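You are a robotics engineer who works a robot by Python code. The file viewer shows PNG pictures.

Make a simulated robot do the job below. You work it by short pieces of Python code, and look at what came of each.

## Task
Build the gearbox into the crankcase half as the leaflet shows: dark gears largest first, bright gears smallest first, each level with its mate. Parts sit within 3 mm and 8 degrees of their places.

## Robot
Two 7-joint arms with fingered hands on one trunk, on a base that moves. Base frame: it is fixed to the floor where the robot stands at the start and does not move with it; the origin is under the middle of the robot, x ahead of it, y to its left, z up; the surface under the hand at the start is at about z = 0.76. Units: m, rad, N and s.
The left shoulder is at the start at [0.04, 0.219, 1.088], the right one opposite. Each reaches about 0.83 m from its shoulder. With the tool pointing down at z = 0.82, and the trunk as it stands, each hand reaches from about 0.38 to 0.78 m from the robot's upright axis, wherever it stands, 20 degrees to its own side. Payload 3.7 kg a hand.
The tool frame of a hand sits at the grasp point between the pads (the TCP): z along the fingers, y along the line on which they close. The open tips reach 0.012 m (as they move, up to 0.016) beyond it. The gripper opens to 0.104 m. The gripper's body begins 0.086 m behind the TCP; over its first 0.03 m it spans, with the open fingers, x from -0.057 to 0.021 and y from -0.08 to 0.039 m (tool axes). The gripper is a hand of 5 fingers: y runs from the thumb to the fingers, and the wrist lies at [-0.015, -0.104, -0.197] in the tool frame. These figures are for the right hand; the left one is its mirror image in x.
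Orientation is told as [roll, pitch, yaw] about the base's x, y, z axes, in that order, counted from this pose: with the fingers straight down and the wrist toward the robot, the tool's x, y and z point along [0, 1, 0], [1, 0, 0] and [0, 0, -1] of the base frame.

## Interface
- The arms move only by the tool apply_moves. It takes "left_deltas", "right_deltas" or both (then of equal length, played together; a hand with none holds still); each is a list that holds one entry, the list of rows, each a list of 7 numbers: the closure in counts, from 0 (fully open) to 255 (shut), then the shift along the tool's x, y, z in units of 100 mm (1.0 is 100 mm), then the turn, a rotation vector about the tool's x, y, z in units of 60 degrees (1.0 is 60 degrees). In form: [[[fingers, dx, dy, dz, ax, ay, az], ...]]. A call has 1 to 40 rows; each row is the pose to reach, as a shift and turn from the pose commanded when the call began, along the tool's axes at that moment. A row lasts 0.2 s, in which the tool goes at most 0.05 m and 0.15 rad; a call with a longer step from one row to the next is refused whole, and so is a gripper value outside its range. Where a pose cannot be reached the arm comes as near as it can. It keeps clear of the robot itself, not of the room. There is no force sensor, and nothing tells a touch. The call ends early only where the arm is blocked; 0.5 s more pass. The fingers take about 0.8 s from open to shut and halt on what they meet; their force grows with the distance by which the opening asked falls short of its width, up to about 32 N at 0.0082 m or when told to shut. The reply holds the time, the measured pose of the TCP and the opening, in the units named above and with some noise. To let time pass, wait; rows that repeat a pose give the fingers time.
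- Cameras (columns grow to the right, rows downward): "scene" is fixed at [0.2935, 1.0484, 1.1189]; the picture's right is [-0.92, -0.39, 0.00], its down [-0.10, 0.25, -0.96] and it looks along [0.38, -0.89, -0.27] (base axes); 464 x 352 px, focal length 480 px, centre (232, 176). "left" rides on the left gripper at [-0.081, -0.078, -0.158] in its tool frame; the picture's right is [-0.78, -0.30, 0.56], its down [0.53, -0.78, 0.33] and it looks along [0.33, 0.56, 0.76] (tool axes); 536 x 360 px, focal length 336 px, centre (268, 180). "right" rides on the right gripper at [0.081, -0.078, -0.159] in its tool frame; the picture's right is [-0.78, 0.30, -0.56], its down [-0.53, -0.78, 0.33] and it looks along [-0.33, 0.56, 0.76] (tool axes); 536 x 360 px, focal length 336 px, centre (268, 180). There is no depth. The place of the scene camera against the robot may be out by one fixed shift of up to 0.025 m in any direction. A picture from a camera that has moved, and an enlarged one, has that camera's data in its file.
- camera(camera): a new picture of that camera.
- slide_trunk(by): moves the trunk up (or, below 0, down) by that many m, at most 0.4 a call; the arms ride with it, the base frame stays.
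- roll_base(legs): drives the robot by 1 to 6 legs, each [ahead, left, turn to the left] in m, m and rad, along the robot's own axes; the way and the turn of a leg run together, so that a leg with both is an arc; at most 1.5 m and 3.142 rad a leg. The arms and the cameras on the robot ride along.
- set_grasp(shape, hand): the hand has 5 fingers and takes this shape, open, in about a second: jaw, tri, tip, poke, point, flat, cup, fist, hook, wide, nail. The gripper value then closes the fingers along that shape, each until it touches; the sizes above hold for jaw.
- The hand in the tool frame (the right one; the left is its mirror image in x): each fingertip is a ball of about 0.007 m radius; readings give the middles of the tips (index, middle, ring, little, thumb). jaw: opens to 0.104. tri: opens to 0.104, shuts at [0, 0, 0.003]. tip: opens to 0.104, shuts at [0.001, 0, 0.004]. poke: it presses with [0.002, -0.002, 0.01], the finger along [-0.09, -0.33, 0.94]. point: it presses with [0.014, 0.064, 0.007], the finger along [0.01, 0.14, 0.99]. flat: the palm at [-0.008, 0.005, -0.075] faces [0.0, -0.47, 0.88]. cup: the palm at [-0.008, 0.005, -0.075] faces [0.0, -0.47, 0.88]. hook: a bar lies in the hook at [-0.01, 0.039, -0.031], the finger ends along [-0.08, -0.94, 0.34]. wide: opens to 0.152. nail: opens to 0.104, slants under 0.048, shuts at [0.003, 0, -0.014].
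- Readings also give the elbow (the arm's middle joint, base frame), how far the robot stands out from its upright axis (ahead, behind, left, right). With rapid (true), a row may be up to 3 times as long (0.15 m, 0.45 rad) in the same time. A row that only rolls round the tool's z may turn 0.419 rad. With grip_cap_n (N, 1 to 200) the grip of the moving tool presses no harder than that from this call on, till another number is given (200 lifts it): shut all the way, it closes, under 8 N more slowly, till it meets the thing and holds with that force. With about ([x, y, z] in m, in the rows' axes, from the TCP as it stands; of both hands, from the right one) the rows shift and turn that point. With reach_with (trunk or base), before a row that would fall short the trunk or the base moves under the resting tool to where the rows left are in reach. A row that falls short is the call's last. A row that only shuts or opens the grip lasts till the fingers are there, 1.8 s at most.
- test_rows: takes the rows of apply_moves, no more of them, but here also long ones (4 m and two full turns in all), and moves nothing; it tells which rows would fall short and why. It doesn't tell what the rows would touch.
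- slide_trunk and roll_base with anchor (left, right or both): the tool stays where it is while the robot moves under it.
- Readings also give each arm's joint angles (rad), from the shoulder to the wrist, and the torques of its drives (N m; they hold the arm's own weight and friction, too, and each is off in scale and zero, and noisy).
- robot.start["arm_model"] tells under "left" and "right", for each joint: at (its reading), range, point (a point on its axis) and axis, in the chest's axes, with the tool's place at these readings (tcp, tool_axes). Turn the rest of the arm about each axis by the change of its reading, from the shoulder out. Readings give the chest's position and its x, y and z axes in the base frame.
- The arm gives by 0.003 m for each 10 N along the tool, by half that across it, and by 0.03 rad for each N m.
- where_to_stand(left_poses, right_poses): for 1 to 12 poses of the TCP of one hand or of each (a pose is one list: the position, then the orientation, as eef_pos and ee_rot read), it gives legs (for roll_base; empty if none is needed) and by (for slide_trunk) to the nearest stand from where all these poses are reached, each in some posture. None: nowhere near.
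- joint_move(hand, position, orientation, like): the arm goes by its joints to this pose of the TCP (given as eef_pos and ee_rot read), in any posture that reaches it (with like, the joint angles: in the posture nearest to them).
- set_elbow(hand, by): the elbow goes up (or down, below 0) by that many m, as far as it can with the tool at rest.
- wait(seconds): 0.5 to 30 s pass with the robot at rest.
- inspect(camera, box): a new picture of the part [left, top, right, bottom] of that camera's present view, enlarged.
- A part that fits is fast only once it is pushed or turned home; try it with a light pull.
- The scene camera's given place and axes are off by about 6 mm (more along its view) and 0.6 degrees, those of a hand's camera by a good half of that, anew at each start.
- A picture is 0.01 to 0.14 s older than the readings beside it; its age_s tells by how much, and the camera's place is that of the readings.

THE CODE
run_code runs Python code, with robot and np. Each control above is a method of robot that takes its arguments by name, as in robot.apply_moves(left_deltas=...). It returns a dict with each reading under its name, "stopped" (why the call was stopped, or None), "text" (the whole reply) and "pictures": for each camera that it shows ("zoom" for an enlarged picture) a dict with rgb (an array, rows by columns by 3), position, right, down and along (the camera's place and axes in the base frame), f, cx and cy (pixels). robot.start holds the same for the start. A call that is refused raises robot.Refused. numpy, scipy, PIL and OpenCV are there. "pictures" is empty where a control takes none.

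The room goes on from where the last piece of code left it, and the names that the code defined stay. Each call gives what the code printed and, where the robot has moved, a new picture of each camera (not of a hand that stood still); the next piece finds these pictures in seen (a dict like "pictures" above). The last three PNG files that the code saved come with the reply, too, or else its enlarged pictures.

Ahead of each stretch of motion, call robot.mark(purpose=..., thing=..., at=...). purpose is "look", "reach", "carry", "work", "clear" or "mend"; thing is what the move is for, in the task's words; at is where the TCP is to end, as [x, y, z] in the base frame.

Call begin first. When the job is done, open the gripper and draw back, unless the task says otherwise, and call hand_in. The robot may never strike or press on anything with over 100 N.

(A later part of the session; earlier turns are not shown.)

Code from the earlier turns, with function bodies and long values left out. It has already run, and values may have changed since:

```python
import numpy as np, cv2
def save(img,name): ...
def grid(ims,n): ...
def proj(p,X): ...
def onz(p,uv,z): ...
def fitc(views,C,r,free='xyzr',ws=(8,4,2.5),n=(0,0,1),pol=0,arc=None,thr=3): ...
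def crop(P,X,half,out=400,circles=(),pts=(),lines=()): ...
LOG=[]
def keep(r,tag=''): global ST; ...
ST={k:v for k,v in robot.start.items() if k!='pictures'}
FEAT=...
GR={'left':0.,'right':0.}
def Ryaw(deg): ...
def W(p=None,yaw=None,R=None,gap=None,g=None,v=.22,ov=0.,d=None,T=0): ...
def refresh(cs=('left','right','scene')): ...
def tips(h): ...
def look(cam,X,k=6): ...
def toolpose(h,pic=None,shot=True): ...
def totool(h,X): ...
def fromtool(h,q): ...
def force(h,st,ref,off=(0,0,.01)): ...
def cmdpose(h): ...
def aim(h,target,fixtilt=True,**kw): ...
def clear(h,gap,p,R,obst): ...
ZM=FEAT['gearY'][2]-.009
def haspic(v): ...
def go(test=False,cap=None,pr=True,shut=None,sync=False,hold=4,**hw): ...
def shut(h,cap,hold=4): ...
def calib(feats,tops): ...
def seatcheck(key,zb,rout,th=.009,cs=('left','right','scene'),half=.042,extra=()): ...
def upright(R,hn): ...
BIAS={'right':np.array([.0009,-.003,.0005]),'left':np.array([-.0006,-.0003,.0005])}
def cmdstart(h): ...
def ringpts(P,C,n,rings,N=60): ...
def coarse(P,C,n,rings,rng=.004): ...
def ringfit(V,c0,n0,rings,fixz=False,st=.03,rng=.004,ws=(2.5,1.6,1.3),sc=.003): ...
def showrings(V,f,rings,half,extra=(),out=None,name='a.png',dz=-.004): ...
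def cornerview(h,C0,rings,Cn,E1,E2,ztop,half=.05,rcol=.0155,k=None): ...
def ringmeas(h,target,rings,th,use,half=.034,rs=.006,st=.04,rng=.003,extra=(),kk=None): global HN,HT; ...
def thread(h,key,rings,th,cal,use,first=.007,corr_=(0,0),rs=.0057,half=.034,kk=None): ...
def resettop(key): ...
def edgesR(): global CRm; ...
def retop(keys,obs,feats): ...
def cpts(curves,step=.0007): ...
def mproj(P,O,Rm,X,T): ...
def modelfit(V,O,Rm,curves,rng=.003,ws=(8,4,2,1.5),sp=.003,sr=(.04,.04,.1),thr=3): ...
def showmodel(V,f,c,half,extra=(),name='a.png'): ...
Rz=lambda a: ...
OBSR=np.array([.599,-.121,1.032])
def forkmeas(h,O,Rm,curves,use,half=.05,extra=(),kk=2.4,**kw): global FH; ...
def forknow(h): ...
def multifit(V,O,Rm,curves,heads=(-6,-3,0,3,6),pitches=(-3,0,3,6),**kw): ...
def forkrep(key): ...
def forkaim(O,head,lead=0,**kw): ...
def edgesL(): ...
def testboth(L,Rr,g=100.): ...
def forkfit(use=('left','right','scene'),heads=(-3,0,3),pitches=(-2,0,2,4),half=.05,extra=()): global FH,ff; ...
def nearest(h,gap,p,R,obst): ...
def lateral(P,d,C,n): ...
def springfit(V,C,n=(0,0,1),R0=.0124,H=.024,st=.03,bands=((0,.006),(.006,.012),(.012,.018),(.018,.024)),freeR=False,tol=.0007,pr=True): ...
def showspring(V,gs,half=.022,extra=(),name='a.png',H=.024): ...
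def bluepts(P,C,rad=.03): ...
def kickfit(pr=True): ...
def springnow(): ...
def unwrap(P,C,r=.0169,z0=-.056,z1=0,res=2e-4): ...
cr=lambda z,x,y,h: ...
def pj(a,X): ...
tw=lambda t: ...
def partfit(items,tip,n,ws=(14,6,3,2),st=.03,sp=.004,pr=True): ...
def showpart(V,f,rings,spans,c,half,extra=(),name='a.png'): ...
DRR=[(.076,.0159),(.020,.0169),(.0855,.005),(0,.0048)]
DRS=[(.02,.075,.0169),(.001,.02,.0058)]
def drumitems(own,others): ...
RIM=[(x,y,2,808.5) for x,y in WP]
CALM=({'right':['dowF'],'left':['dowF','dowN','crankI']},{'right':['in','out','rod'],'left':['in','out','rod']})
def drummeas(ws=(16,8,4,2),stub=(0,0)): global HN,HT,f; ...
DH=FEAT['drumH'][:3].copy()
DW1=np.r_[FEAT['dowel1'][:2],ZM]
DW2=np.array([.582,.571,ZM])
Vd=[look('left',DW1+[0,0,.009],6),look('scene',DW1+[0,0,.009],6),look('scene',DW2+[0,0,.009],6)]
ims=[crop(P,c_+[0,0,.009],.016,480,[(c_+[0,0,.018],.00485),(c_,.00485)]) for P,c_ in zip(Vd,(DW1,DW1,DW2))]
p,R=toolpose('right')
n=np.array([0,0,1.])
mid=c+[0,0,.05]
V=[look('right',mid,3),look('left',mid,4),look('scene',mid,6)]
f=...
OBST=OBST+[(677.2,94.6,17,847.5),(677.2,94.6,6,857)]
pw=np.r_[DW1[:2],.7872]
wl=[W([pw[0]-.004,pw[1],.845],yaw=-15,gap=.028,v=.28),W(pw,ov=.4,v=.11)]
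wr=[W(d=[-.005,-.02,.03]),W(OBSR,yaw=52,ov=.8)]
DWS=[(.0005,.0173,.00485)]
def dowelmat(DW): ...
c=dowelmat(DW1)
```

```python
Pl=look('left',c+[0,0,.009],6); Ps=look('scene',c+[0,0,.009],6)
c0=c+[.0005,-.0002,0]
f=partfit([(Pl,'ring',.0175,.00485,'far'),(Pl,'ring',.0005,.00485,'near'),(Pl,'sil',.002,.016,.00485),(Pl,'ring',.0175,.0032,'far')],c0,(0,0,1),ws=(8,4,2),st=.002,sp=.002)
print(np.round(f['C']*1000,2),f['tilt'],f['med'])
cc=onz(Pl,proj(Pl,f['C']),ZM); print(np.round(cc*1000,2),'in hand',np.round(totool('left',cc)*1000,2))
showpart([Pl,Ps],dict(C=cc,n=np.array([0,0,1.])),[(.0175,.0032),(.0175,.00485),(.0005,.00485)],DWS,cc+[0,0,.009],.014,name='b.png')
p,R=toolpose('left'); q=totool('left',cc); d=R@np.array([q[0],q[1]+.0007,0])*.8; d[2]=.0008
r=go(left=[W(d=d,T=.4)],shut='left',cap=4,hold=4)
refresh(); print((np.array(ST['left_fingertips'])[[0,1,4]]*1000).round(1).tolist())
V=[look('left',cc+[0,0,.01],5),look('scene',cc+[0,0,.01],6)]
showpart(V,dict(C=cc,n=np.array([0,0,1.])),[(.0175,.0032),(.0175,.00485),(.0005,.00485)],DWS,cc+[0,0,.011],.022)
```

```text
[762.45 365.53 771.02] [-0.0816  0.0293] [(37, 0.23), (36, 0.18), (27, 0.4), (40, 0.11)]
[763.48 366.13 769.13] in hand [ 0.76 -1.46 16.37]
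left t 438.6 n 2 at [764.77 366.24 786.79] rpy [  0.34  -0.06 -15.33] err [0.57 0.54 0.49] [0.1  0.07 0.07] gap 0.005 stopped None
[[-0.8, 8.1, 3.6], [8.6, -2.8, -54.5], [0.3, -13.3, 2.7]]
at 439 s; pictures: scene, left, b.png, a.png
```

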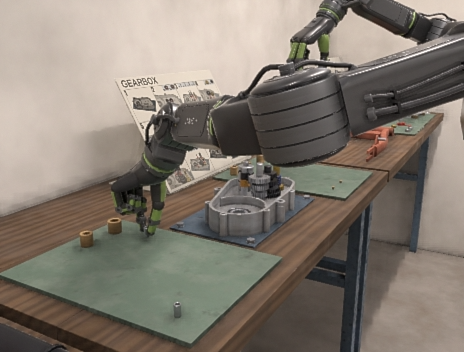

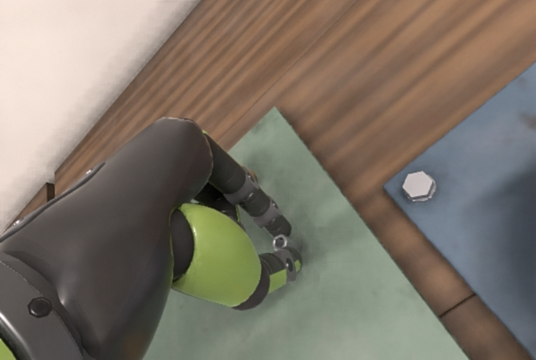

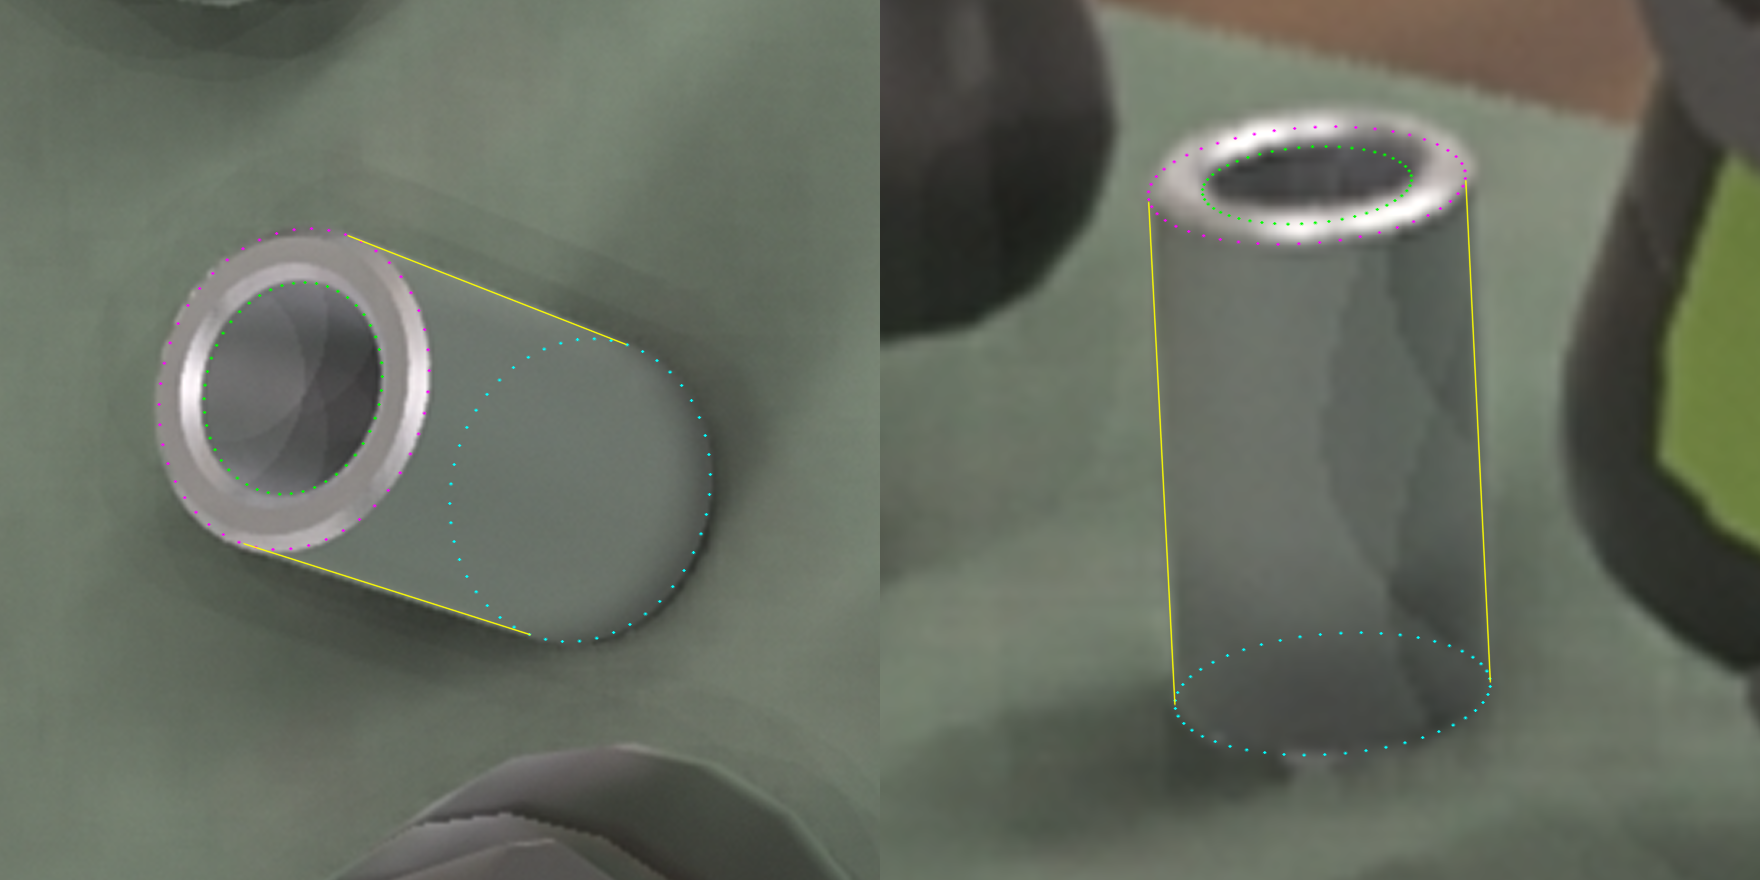

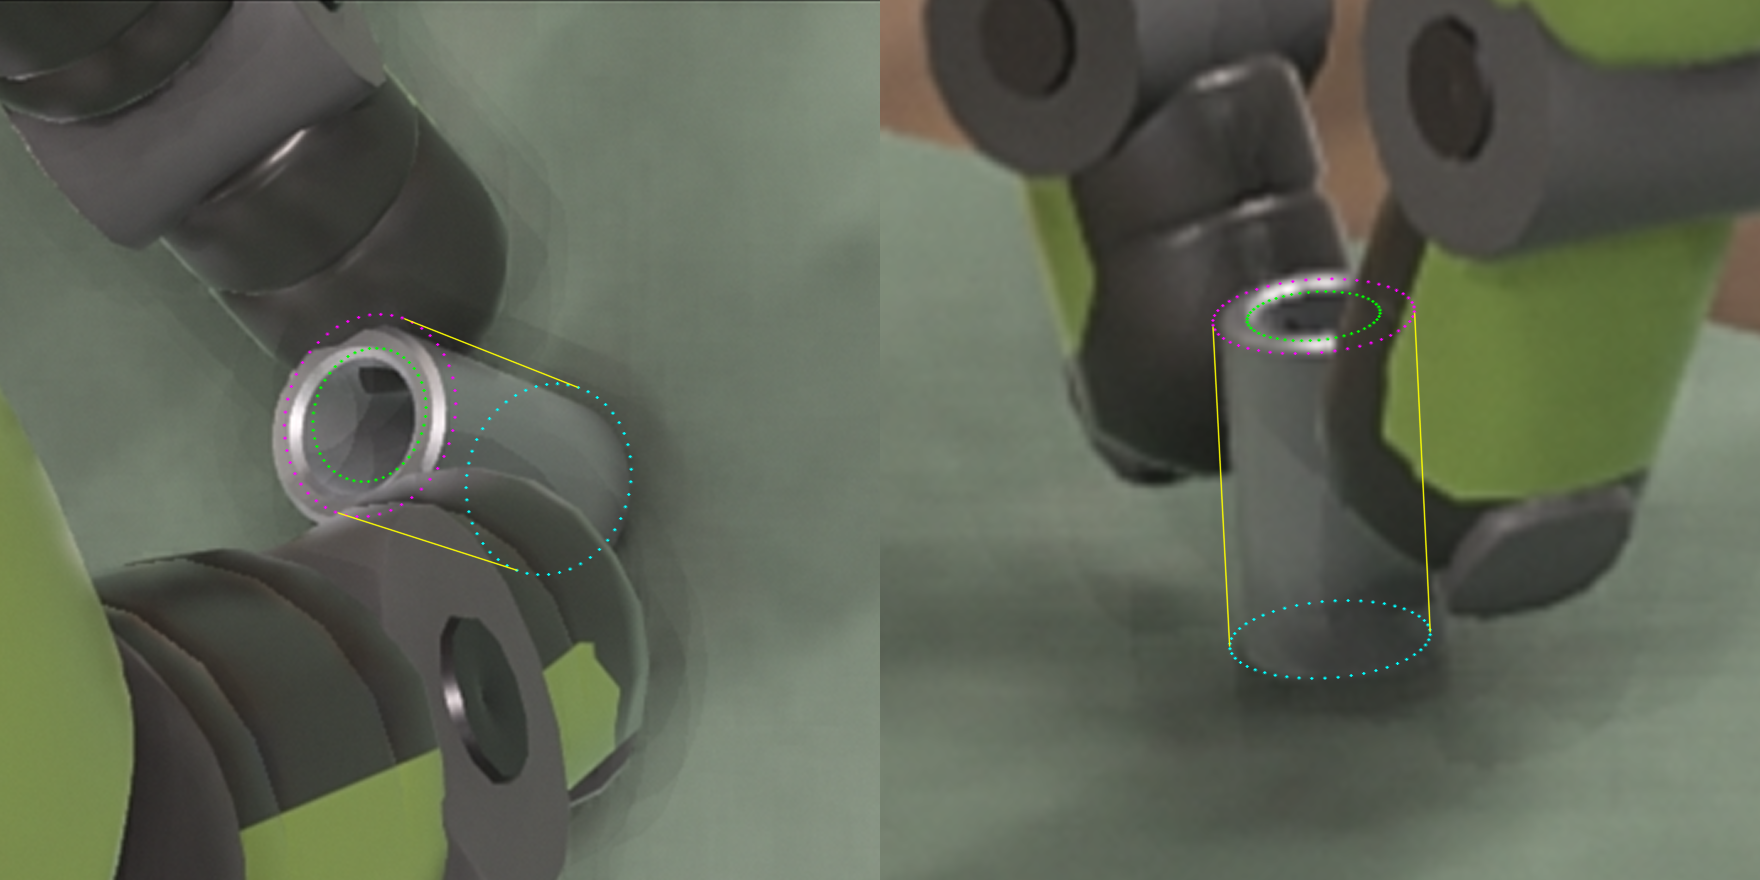

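```python
def dowelitems(own,scene=None,other=None):
    it=[(own,'ring',.0175,.00485,'far'),(own,'ring',.0175,.00485,(-50,50)),(own,'ring',.0175,.0032,None),(own,'ring',.0005,.00485,(-10,80)),(own,'sil',.002,.016,.00485)]
    if scene is not None: it+=[(scene,'sil',.001,.006,.00485),(scene,'sil',.007,.016,.00485),(scene,'ring',.0177,.0032,None)]
    if other is not None: it+=[(other,'ring',.0175,.00485,None),(other,'ring',.0175,.0032,None),(other,'ring',.0005,.00485,'near'),(other,'sil',.002,.016,.00485)]
    return it
DWR=[(.0175,.0032),(.0175,.00485),(.0005,.00485)]
f=partfit(dowelitems(V[0]),cc+[-.0004,.0005,0],(0,0,1),ws=(12,6,3,2),st=.04,sp=.001)
cq=onz(V[0],proj(V[0],f['C']),ZM); print(np.round(cq*1000,2),np.round(f['tilt'],1),f['med'])
p,R=toolpose('left'); HT=totool('left',cq); HN=R.T@np.array([0,0,1.]); print(np.round(HT*1000,2))
HF=FEAT['dowF'][:3].copy(); Rt=upright(Ryaw(-5),HN); pt=HF+[0,0,.007]-Rt@HT
robot.mark(purpose='carry',thing='dowel',at=[float(x) for x in pt])
wl=[W(d=[-.002,-.006,.05],v=.12),W([pt[0],pt[1],.852],R=Rt,ov=.7,v=.18),W(pt,ov=.35,v=.06)]
pl=go(left=wl,sync=True,test=True); ok=True
for p_,R_,g_ in pl['left'][1]:
    b=(p_+R_@HT)*1000; cg_=min(np.hypot(max(np.hypot(b[0]-o[0],b[1]-o[1])-o[2]-5,0),max(b[2]-o[3],0)) for o in OBST+RIM); ch=clear('left',10,p_*1000,R_,OBST)
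    print(np.round(b),round(ch,1),round(cg_,1)); ok&=(cg_>6 and ch>6)
if ok:
    r=go(left=wl,sync=True); refresh()
    print((np.array(ST['left_fingertips'])[[0,4]]*1000).round(1).tolist())
    p,R=toolpose('left'); c=p+R@HT
    V=[look('left',c+[0,0,.006],5),look('right',c+[0,0,.006],6),look('scene',c+[0,0,.006],6)]
    showpart(V,dict(C=c,n=R@HN),DWR,DWS,c+[0,0,.005],.022,extra=[(HF,.0051)])
```

```text
[762.9  366.8  769.13] [1.4 0. ] [(31, 0.22), (38, 0.29), (79, 0.14), (39, 0.14), (14, 0.22)]
[-0.06 -1.97 17.66]
11 rows every row is in reach
[762. 366. 781.] 127.8 136.0
[759. 355. 805.] 119.2 124.9
[753. 333. 821.] 99.8 103.7
[746. 303. 824.] 73.0 77.0
[738. 270. 826.] 46.8 50.5
[729. 235. 829.] 34.0 35.8
[722. 203. 831.] 30.3 27.9
[716. 179. 833.] 30.6 25.3
[712. 165. 833.] 30.5 24.5
[712. 163. 823.] 20.3 14.2
[712. 163. 815.] 13.0 6.9
left t 441.8 n 11 at [717.15 162.36 834.87] rpy [ 0.48  0.24 -4.99] err [ 3.4  -0.69  1.77] [0.16 0.29 0.01] gap 0.0039 stopped None
[[-1.4, 7.3, 4.5], [0.3, -13.3, 2.7]]
at 442 s; pictures: scene, left, a.png
```

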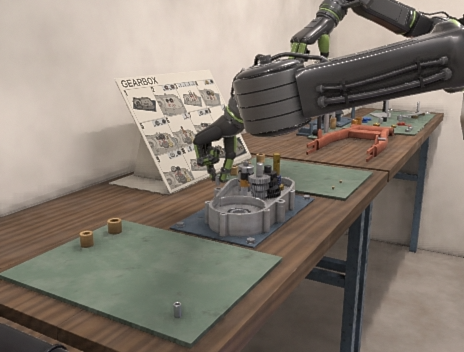

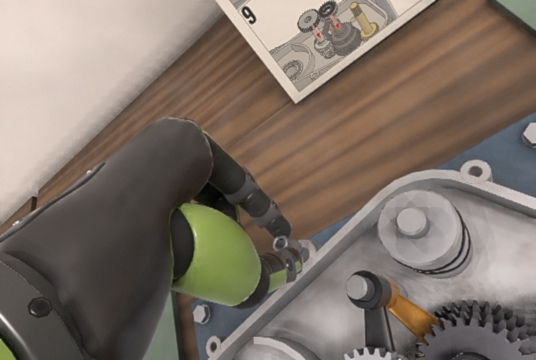

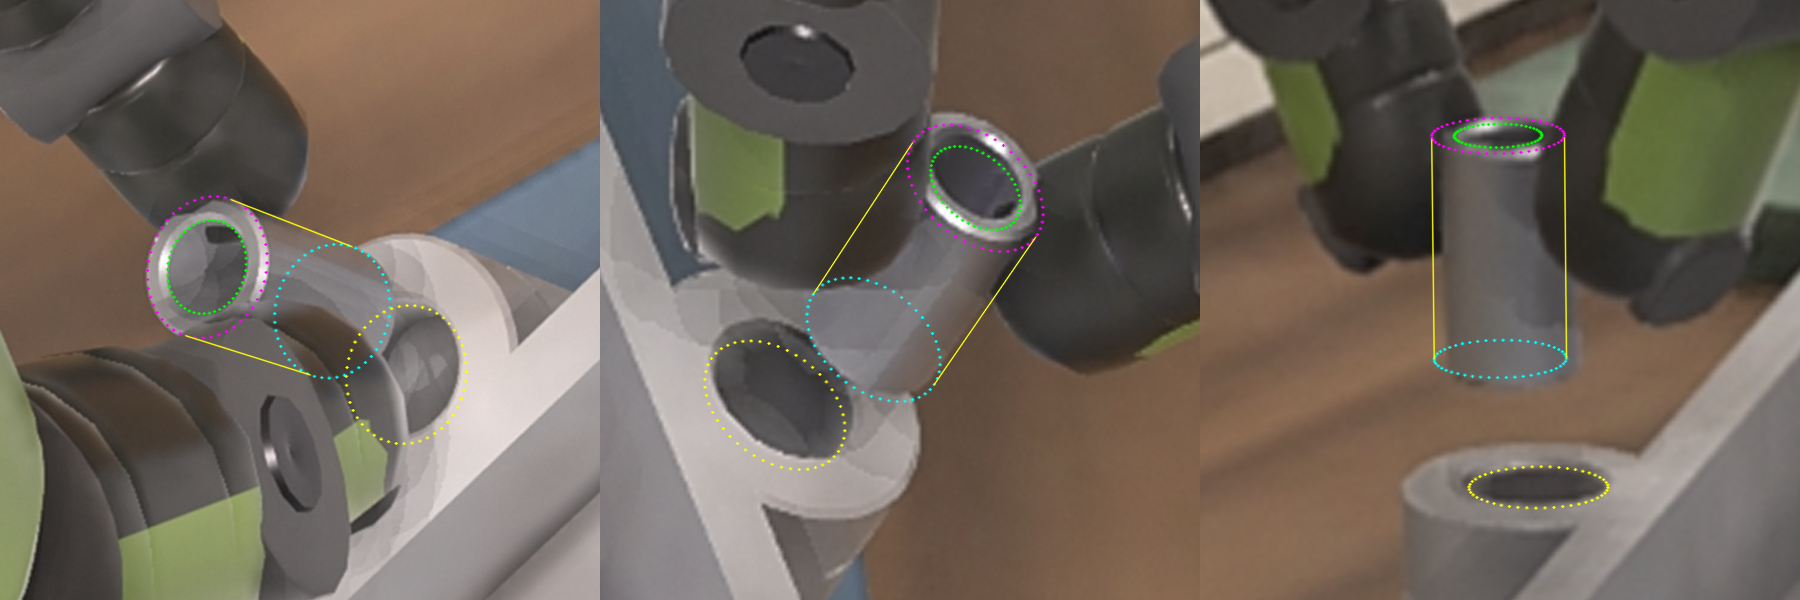

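```python
CALW=({'right':['dowF','dowN','crankI']},{'left':['rod'],'right':['in','out','rod']})
calib(*CALW)
def dowelmeas(key,ws=(16,8,4,2),use=(1,1),st=.06,half=.02):
    global HT,HN,f
    p,R=toolpose('left'); c=p+R@HT; n=R@HN; Hh=FEAT[key][:3]
    V=[look('left',c+[0,0,.006],5),look('right',c+[0,0,.006],6),look('scene',c+[0,0,.006],6)]
    f=partfit(dowelitems(V[0],V[2] if use[1] else None,V[1] if use[0] else None),c,n,ws=ws,st=st)
    print('bottom-hole',np.round((f['C']-Hh)*1000,2),'tilt',np.round(f['tilt'],2),f['med'],'in hand',np.round(totool('left',f['C'])*1000,2),'was',np.round(HT*1000,2))
    HT=totool('left',f['C']); HN=R.T@f['n']
    showpart(V,f,DWR,DWS,f['C']+[0,0,.006],half,extra=[(Hh,.0051)]); return V
V=dowelmeas('dowF')
```

```text
used [('r', 'dowF'), ('r', 'dowN'), ('r', 'crankI'), ('l', 'tRod'), ('r', 'tIn'), ('r', 'tOut'), ('r', 'tRod')]
bottom-hole [ 2.29 -1.02  8.76] tilt [1.18 0.64] [(31, 1.39), (36, 0.57), (77, 0.58), (37, 0.28), (11, 0.32), (10, 0.59), (9, 0.52), (67, 0.62), (69, 0.66), (72, 0.34), (34, 0.3), (13, 0.32)] in hand [-0.46 -2.4  17.51] was [-0.06 -1.97 17.66]
at 442 s; pictures: a.png
```

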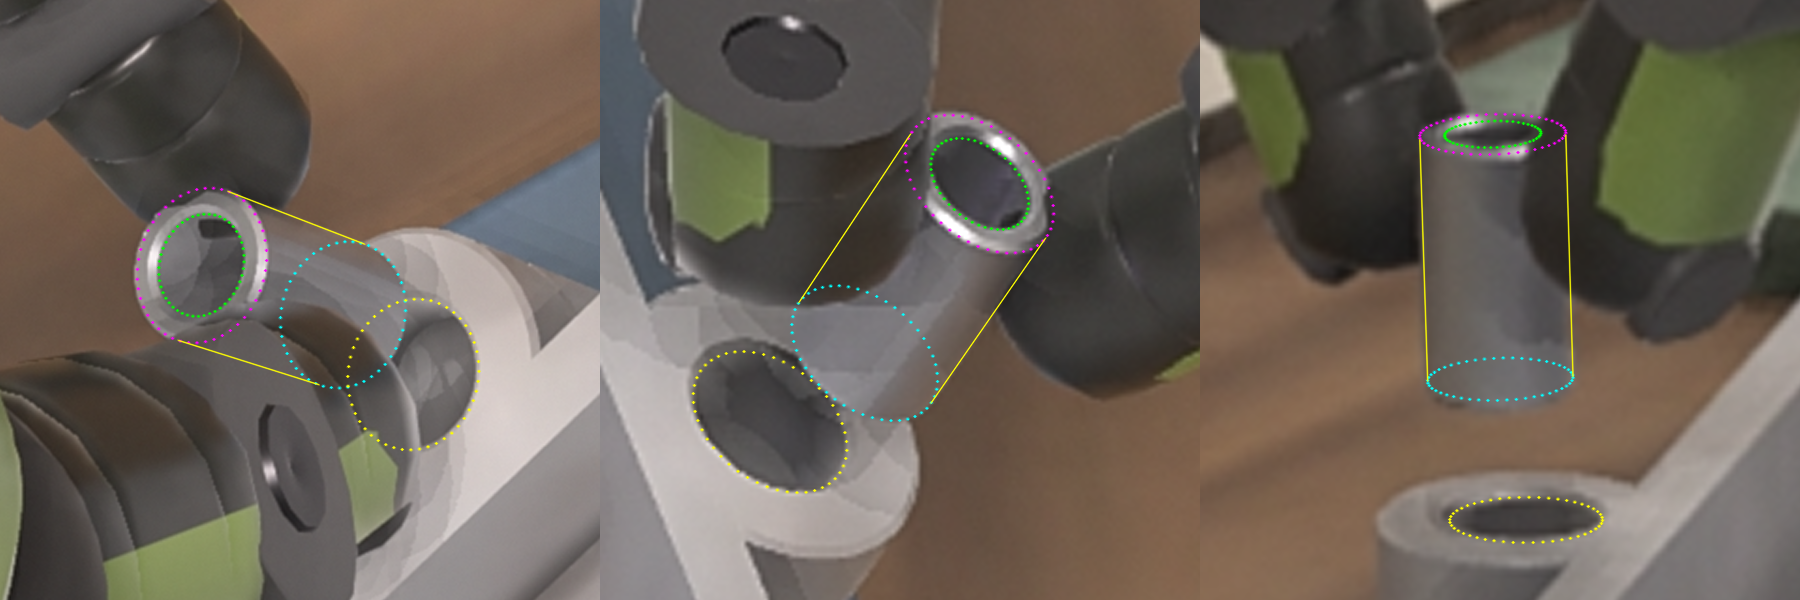

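```python
HF=FEAT['dowF'][:3].copy(); lag=cmdpose('left')+BIAS['left']; print(np.round(lag*1000,2))
b=f['C']-HF
r=go(left=[aim('left',HF+np.r_[b[:2]*.3,.0028],T=.7)]); refresh()
CALW=({'right':['dowN','crankI']},{'left':['rod'],'right':['in','out','rod']})
calib(*CALW); V=dowelmeas('dowF'); print(np.round((cmdpose('left')+BIAS['left'])*1000,2))
```

```text
[-2.2   0.55 -1.3 ]
left t 443.3 n 4 at [713.21 162.46 828.07] rpy [ 0.95 -1.26 -4.94] err [-1.43 -0.4  -0.74] [-0.3  -0.37  0.05] gap 0.0041 stopped None
   used [('r', 'dowN'), ('r', 'crankI'), ('l', 'tRod'), ('r', 'tIn'), ('r', 'tOut'), ('r', 'tRod')]
bottom-hole [-1.29 -1.25  2.09] tilt [ 3.58 -0.25] [(14, 0.99), (31, 0.33), (62, 0.65), (37, 0.23), (4, 1.12), (1, 0.3), (5, 1.36), (65, 0.28), (70, 0.74), (70, 0.3), (20, 0.64), (13, 1.26)] in hand [-0.94 -3.44 17.55] was [-0.46 -2.4  17.51]
[-0.89  1.06 -0.64]
at 443 s; pictures: scene, left, a.png
```

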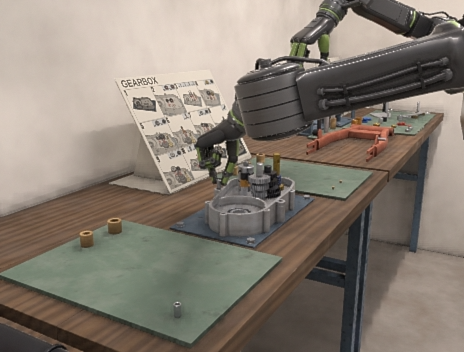

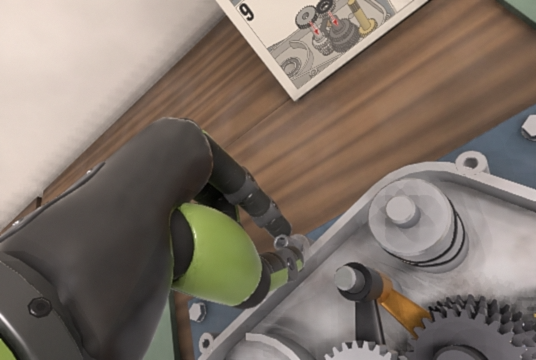

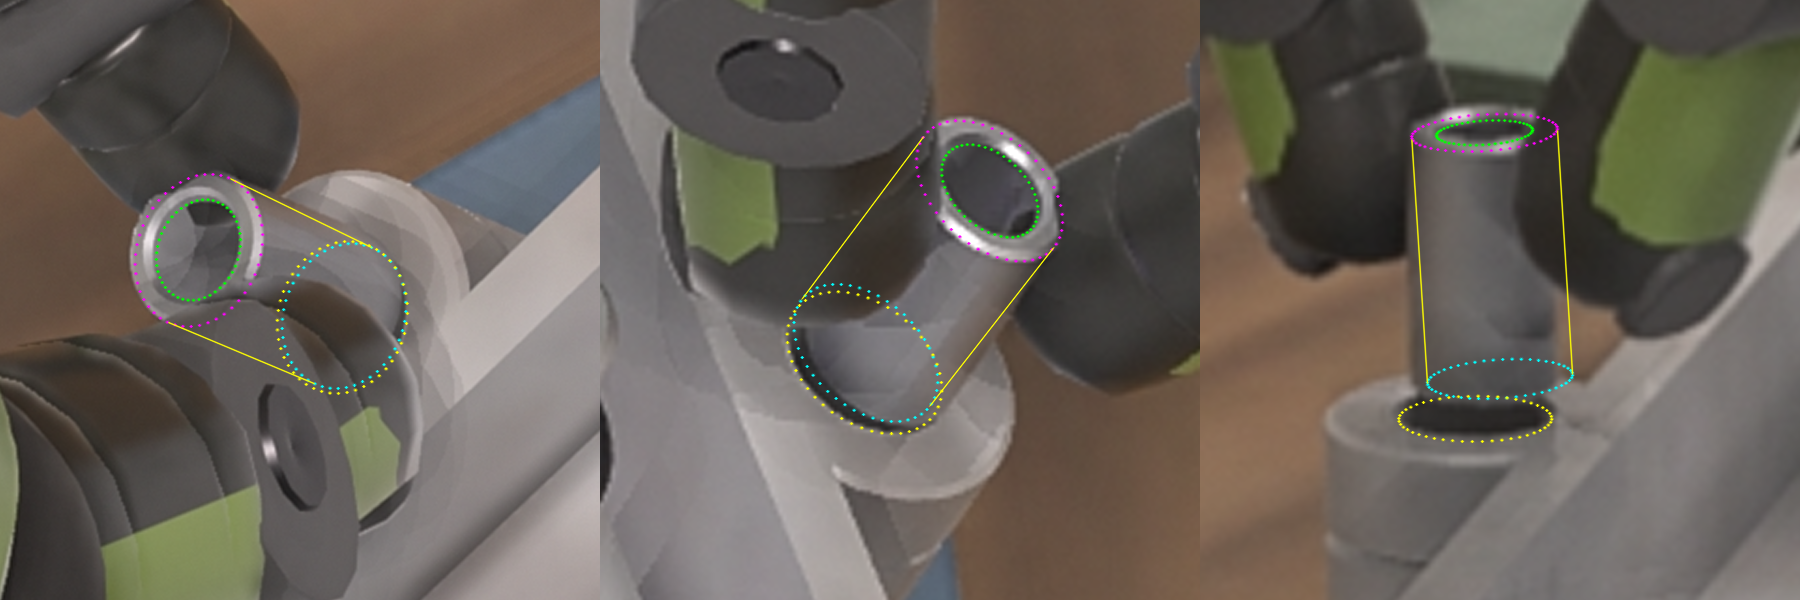

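```python
p,R=toolpose('left'); HT=np.array([-.00046,-.0024,.01751]); HN=R.T@np.array([0,0,1.]); print(np.round((fromtool('left',HT)-HF)*1000,2))
def dowelitems(own,scene=None,other=None):
    it=[(own,'ring',.0175,.00485,(150,260)),(own,'ring',.0175,.00485,(-30,50)),(own,'ring',.0175,.0032,None),(own,'ring',.0005,.00485,(10,80))]
    if scene is not None: it+=[(scene,'sil',.002,.006,.00485),(scene,'sil',.007,.016,.00485),(scene,'ring',.0178,.0034,None)]
    if other is not None: it+=[(other,'ring',.0175,.00485,(-30,180)),(other,'ring',.0177,.0033,None),(other,'ring',.0005,.00485,'near'),(other,'sil',.002,.016,.00485)]
    return it
V=dowelmeas('dowF',ws=(7,4,2),st=.01,half=.016)
```

```text
[-0.21 -0.86  2.16]
bottom-hole [-0.28 -1.08  1.86] tilt [ 0.72 -0.24] [(34, 1.24), (36, 0.52), (73, 0.94), (38, 0.2), (9, 0.38), (10, 0.63), (66, 0.68), (36, 0.4), (73, 0.3), (36, 0.21), (16, 0.77)] in hand [-0.69 -2.45 17.8 ] was [-0.46 -2.4  17.51]
at 443 s; pictures: a.png
```

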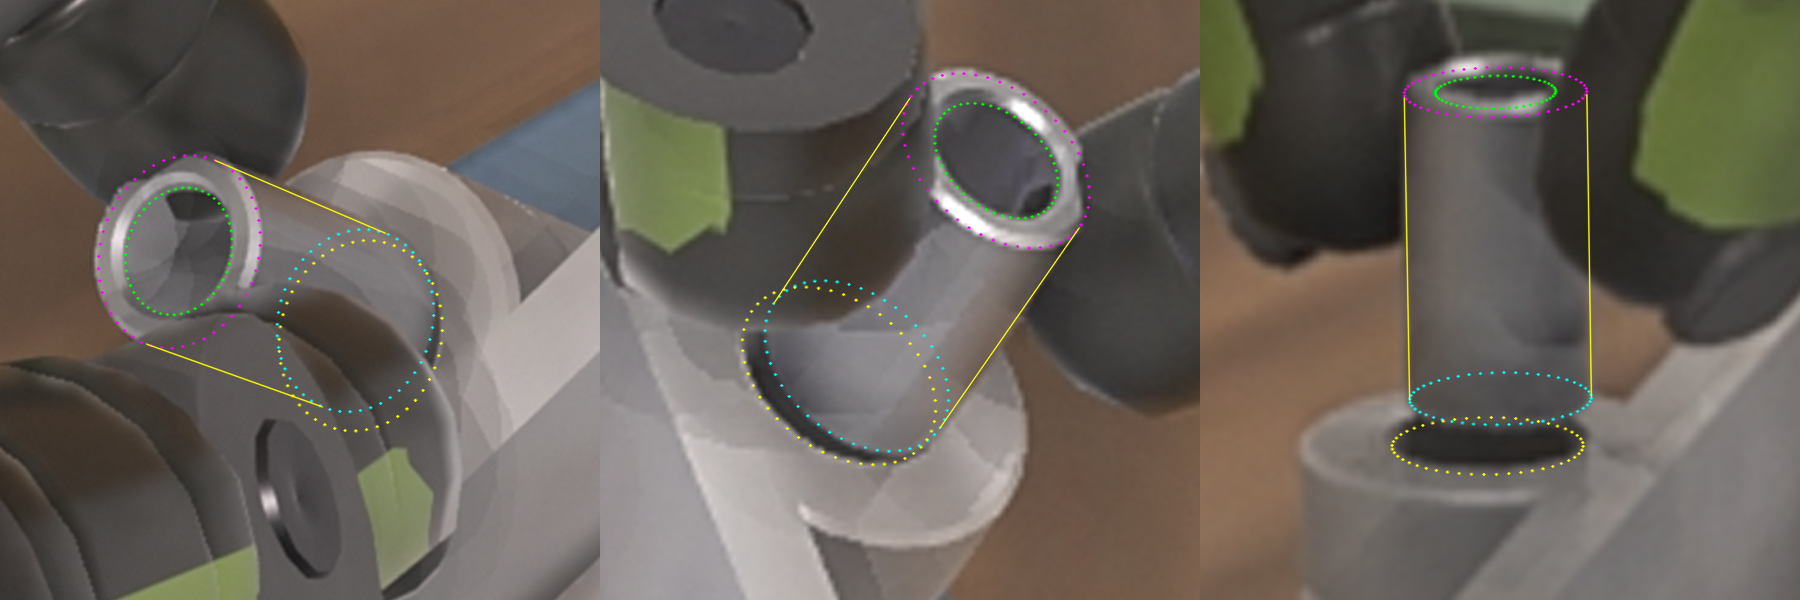

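```python
ref=dict(ST); H0=(HT.copy(),HN.copy())
r=go(left=[W(d=[.0003,.0006,0],T=.4),W(d=[0,0,-.0032],T=.5,ov=.6)]); refresh()
calib(*CALW); print(np.round((fromtool('left',HT)-HF)*1000,2)); V=dowelmeas('dowF',ws=(7,4,2),st=.02,half=.016); print(force('left',ST,ref)[0])
```

```text
left t 444.3 n 4 at [714.5  163.65 824.67] rpy [ 0.88 -1.12 -4.79] err [ 0.58  0.64 -0.32] [-0.05  0.15  0.15] gap 0.0049 stopped None
   used [('r', 'dowN'), ('r', 'crankI'), ('l', 'tRod'), ('r', 'tIn'), ('r', 'tOut'), ('r', 'tRod')]
[ 0.13  0.63 -1.63]
bottom-hole [ 0.06 -0.25 -0.66] tilt [0.25 1.71] [(27, 1.58), (37, 0.51), (73, 0.3), (28, 1.64), (10, 0.18), (10, 0.23), (50, 0.37), (39, 0.56), (66, 0.49), (40, 0.27), (13, 0.61)] in hand [-1.57 -2.43 16.81] was [-0.69 -2.45 17.8 ]
[ 0.8 -0.3 -1.5]
at 444 s; pictures: scene, a.png
```

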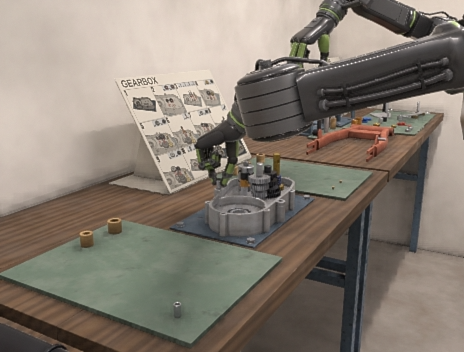

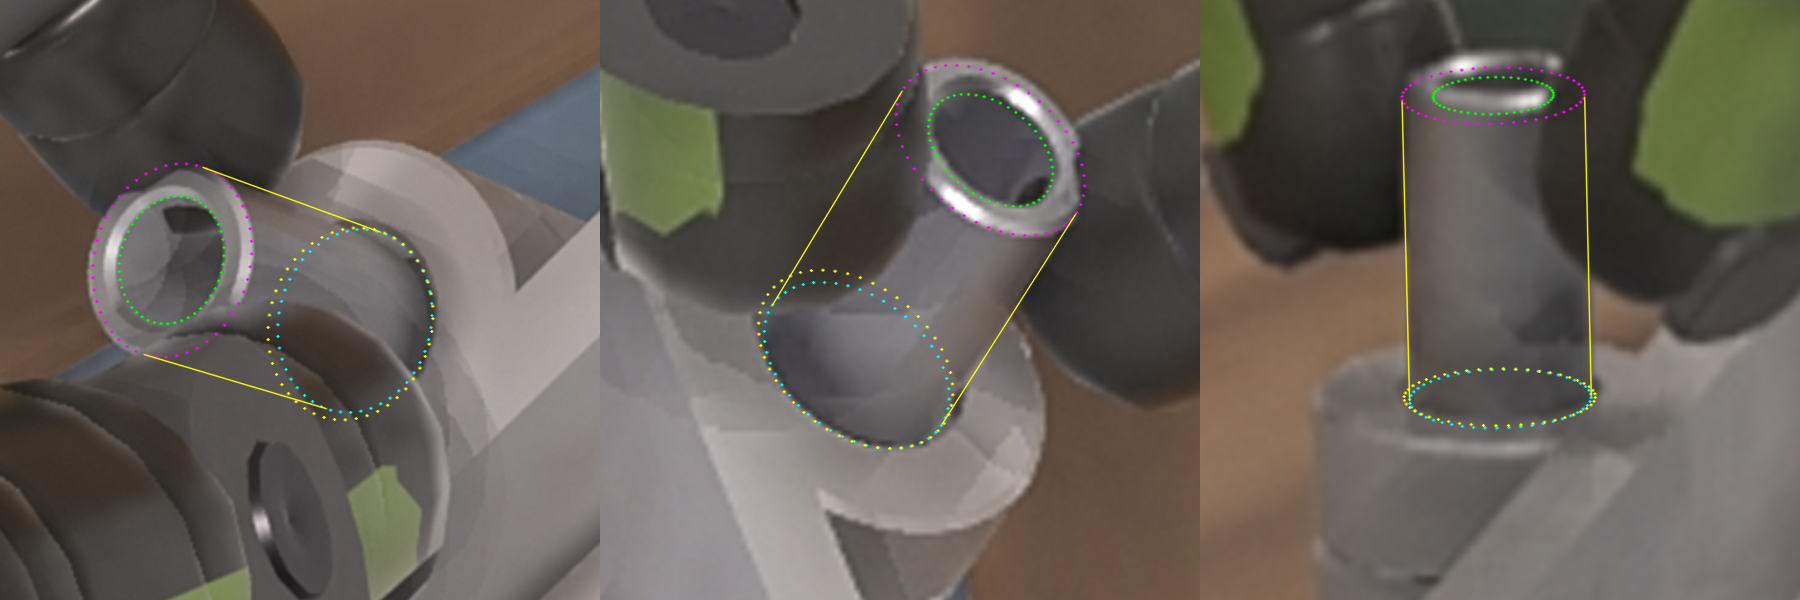

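```python
ref=dict(ST)
r=go(left=[W(d=[0,-.0002,-.0058],T=.7)]); refresh()
calib(*CALW); print(np.round((fromtool('left',HT)-HF)*1000,2),force('left',ST,ref)[0])
def dowelseat(key,z0,cs=('left','right','scene'),half=.018,ws=(14,7,3,2)):
    Hh=FEAT[key][:3]; c=Hh+[0,0,z0]; V=[look(x,c+[0,0,.012],6) for x in cs]; it=[]
    for P,x in zip(V,cs):
        it+=[(P,'ring',.0178,.0034,None),(P,'ring',.0175,.00485,'near'),(P,'sil',-z0+.002,.016,.00485)] if x=='scene' else [(P,'ring',.0176,.00325,None),(P,'ring',.0175,.00485,None)]
    f=partfit(it,c,(0,0,1),ws=ws,st=.015,sp=.002); print('bottom-hole',np.round((f['C']-Hh)*1000,2),'top-hole',np.round((f['C']+f['n']*.018-Hh)*1000,2),np.round(f['tilt'],1),f['med'])
    showpart(V,f,DWR[:2],[(-z0,.0173,.00485)],c+[0,0,.012],half,extra=[(Hh,.0051)]); return f
f=dowelseat('dowF',(fromtool('left',HT)-HF)[2])
```

```text
left t 445.4 n 4 at [714.47 163.39 819.03] rpy [ 0.88 -1.09 -4.9 ] err [ 0.4  -0.55  0.15] [ 0.    0.02 -0.11] gap 0.005 stopped None
   used [('r', 'dowN'), ('r', 'crankI'), ('l', 'tRod'), ('r', 'tIn'), ('r', 'tOut'), ('r', 'tRod')]
[-0.44 -0.74 -6.53] [-1.3  0.1 -0.2]
bottom-hole [-0.27  0.52 -6.34] top-hole [-0.35 -0.09 11.65] [-0.2 -1.9] [(73, 0.25), (69, 0.36), (69, 0.2), (63, 0.24), (66, 0.37), (24, 0.87), (7, 0.56)]
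at 445 s; pictures: scene, left, a.png
```

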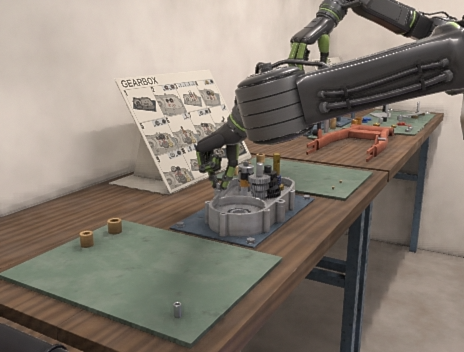

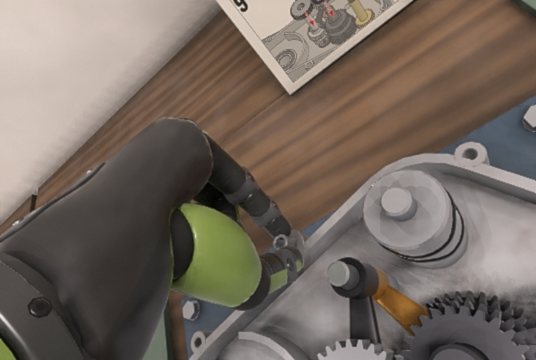

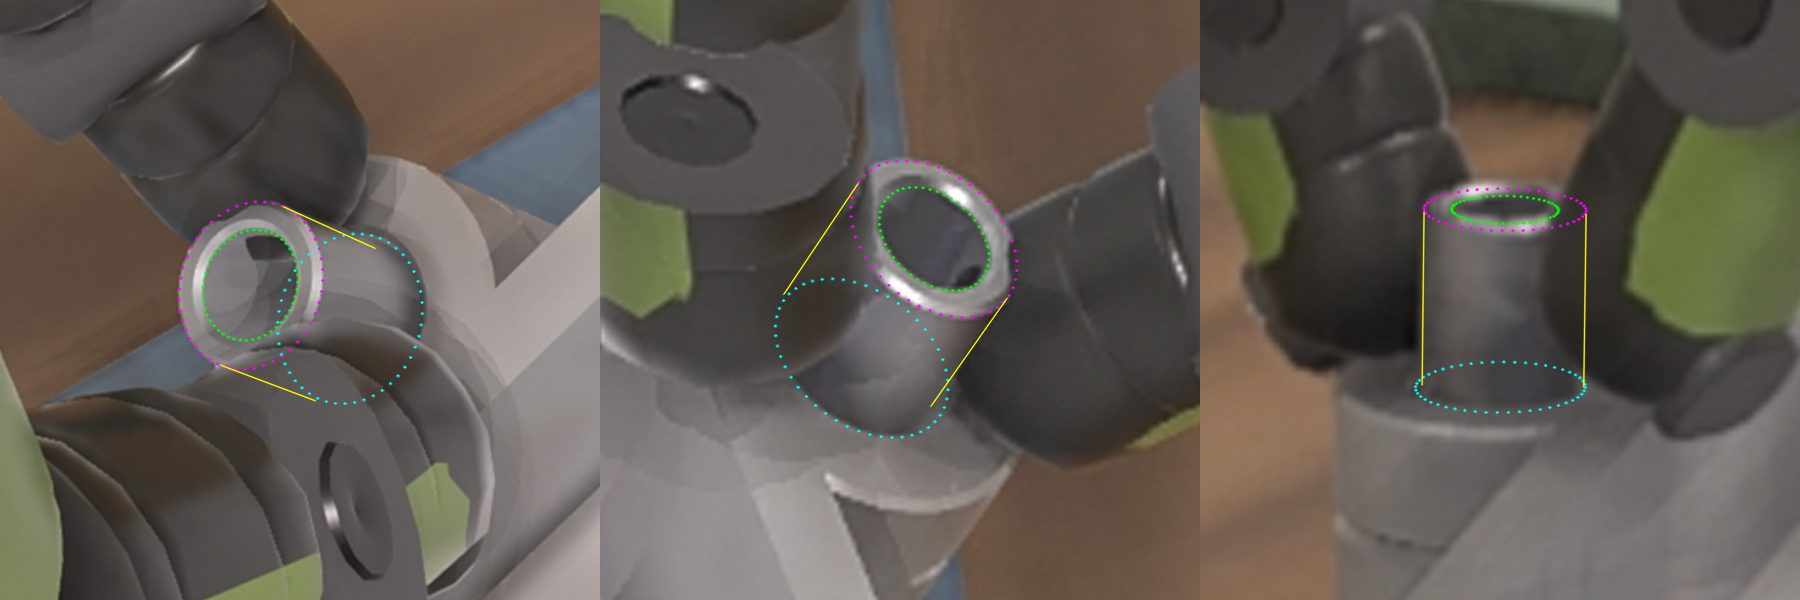

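```python
p,R=toolpose('left')
robot.mark(purpose='clear',thing='dowel',at=[float(x) for x in p+[0,0,.035]])
r=go(left=[W(gap=.024,T=.6),W(d=[0,0,.035],v=.1,ov=.2)]); refresh()
calib(*CALW); f=dowelseat('dowF',-.0075,ws=(20,8,3,2))
# depth of the still empty hole
HNn=FEAT['dowN'][:3]; Pn=look('right',HNn,6)
save(grid([crop(Pn,HNn,.012,600,[(HNn,.0051),(HNn-[0,0,z],.0051)]) for z in (.007,.008,.009)],3),'b.png')
```

```text
left t 447.6 n 6 at [715.16 162.75 854.04] rpy [ 1.06 -1.06 -4.85] err [ 1.58 -0.9   0.23] [0.18 0.01 0.05] gap 0.0228 stopped None
   used [('r', 'dowN'), ('r', 'crankI'), ('l', 'tRod'), ('r', 'tIn'), ('r', 'tOut'), ('r', 'tRod')]
bottom-hole [ 0.34  0.69 -7.67] top-hole [ 0.25  0.13 10.32] [-0.3 -1.8] [(80, 0.22), (75, 0.4), (80, 0.31), (80, 0.22), (71, 0.59), (37, 0.12), (12, 0.8)]
at 448 s; pictures: scene, left, a.png, b.png
```

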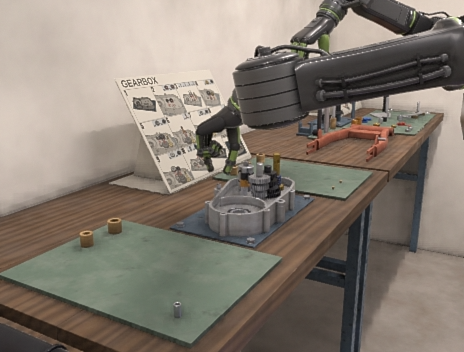

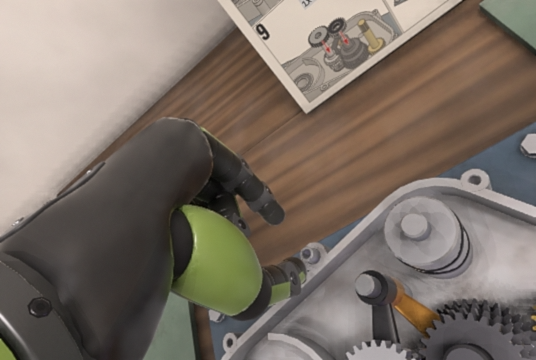

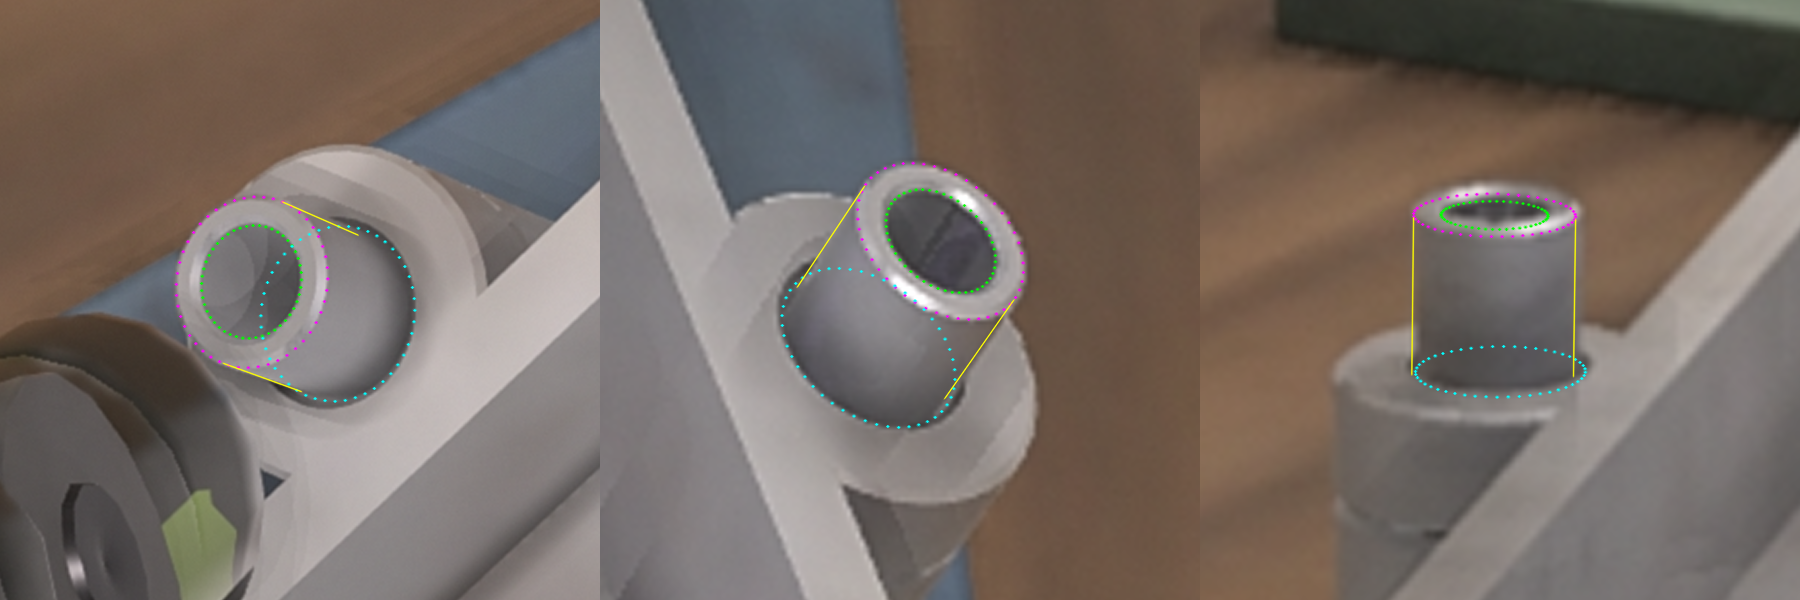

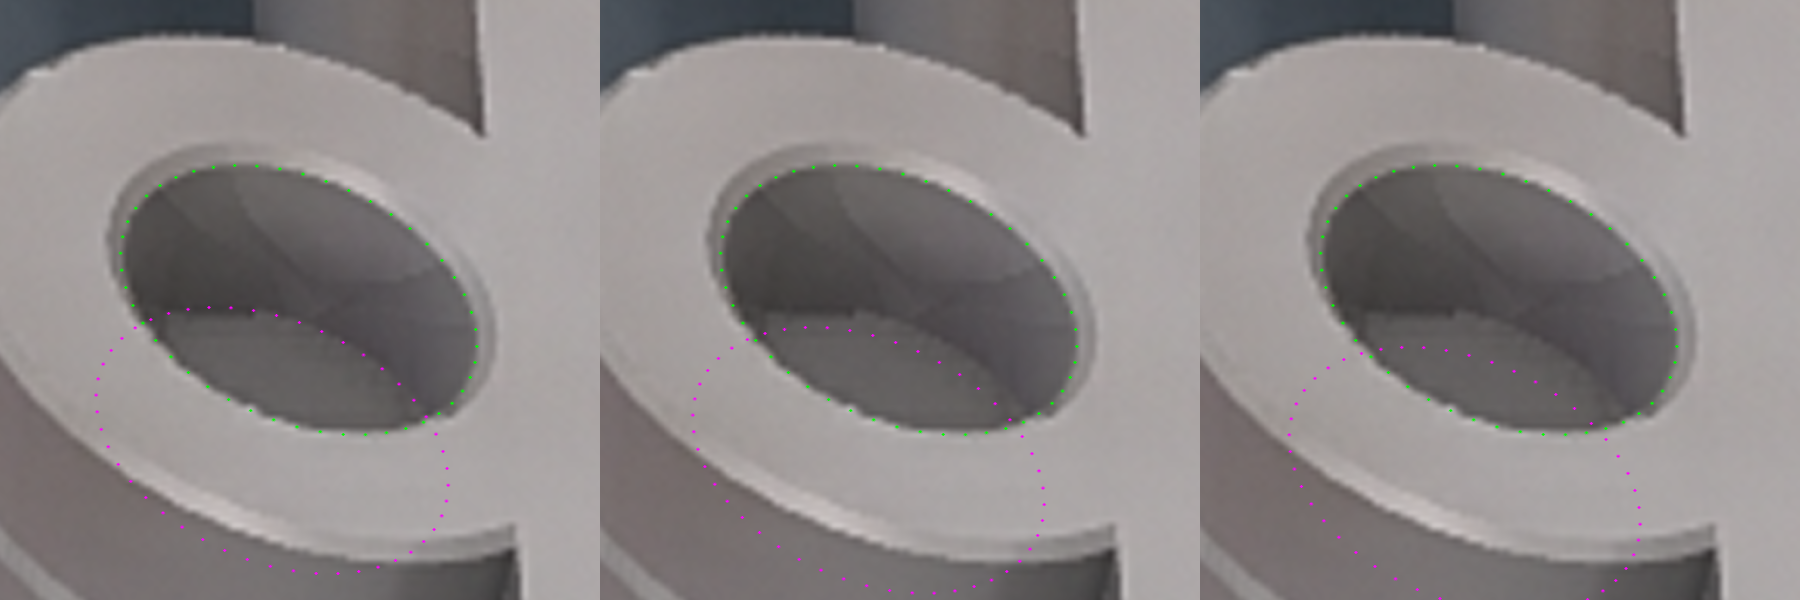

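```python
OBST=OBST+[(711.8,163.2,5,819)]
Ps=look('scene',DW2+[0,0,.009],6)
f2=partfit([(Ps,'sil',.002,.016,.00485),(Ps,'ring',.0178,.0034,None),(Ps,'ring',.0175,.00485,'near')],DW2+[-.0003,.003,0],(0,0,1),ws=(10,5,2),st=.002,sp=.002)
DW2=onz(Ps,proj(Ps,f2['C']),ZM); print(np.round(DW2*1000,2),f2['med'])
pw=np.r_[DW2[:2]+[.0012,0],.7878]
robot.mark(purpose='reach',thing='dowel',at=[float(x) for x in pw])
wl=[W([pw[0]+.002,pw[1]-.006,.84],yaw=5,gap=.029,v=.28),W(pw,ov=.33,v=.1)]
pl=go(left=wl,sync=True,test=True)
OD=[(DW2[0]*1000,DW2[1]*1000,5,787)]
cl=[(np.round(p_*1000).tolist(),nearest('left',26,p_*1000,R_,OBST+OD+RIM)[0]) for p_,R_,g_ in pl['left'][1]]; print(cl)
if min(x[1] for x in cl)>4:
    r=go(left=wl,sync=True); refresh()
    print((np.array(ST['left_fingertips'])[[0,4]]*1000).round(1).tolist())
    Pl=look('left',DW2+[0,0,.009],6); Ps=look('scene',DW2+[0,0,.009],6)
    g=ringfit([Pl],DW2+[0,0,.0175],(0,0,1),[(.0032,0,None),(.00485,0,None)],fixz=True,st=.003,rng=.005); cc=g['C']-[0,0,.0175]
    print(np.round(cc*1000,2),g['med'],'in hand',np.round(totool('left',cc)*1000,2))
    showpart([Pl,Ps],dict(C=cc,n=np.array([0,0,1.])),DWR,DWS,cc+[0,0,.011],.024,extra=[])
```

```text
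[582.17 573.   769.13] [(20, 0.32), (80, 0.6), (40, 0.08)]
16 rows every row is in reach
[([711.0, 170.0, 853.0], 26.6), ([705.0, 189.0, 853.0], 26.6), ([695.0, 218.0, 852.0], 31.3), ([684.0, 254.0, 850.0], 32.9), ([671.0, 297.0, 849.0], 50.2), ([656.0, 342.0, 848.0], 90.3), ([642.0, 389.0, 846.0], 136.5), ([627.0, 434.0, 844.0], 133.2), ([614.0, 476.0, 843.0], 98.8), ([602.0, 513.0, 842.0], 68.1), ([593.0, 542.0, 841.0], 50.1), ([587.0, 561.0, 838.0], 42.3), ([585.0, 569.0, 826.0], 30.4), ([584.0, 571.0, 810.0], 15.5), ([584.0, 572.0, 794.0], 6.6), ([583.0, 573.0, 788.0], 6.2)]
left t 451.8 n 16 at [583.23 572.87 786.14] rpy [0.06 0.06 5.12] err [-0.14 -0.13 -1.66] [0.06 0.06 0.12] gap 0.0305 stopped None
[[0.7, 20.9, 4.1], [0.0, -22.2, 3.3]]
[583.43 571.83 769.13] [(94, 0.54), (91, 0.22)] in hand [-1.07  0.13 17.01]
at 452 s; pictures: scene, left, a.png
```

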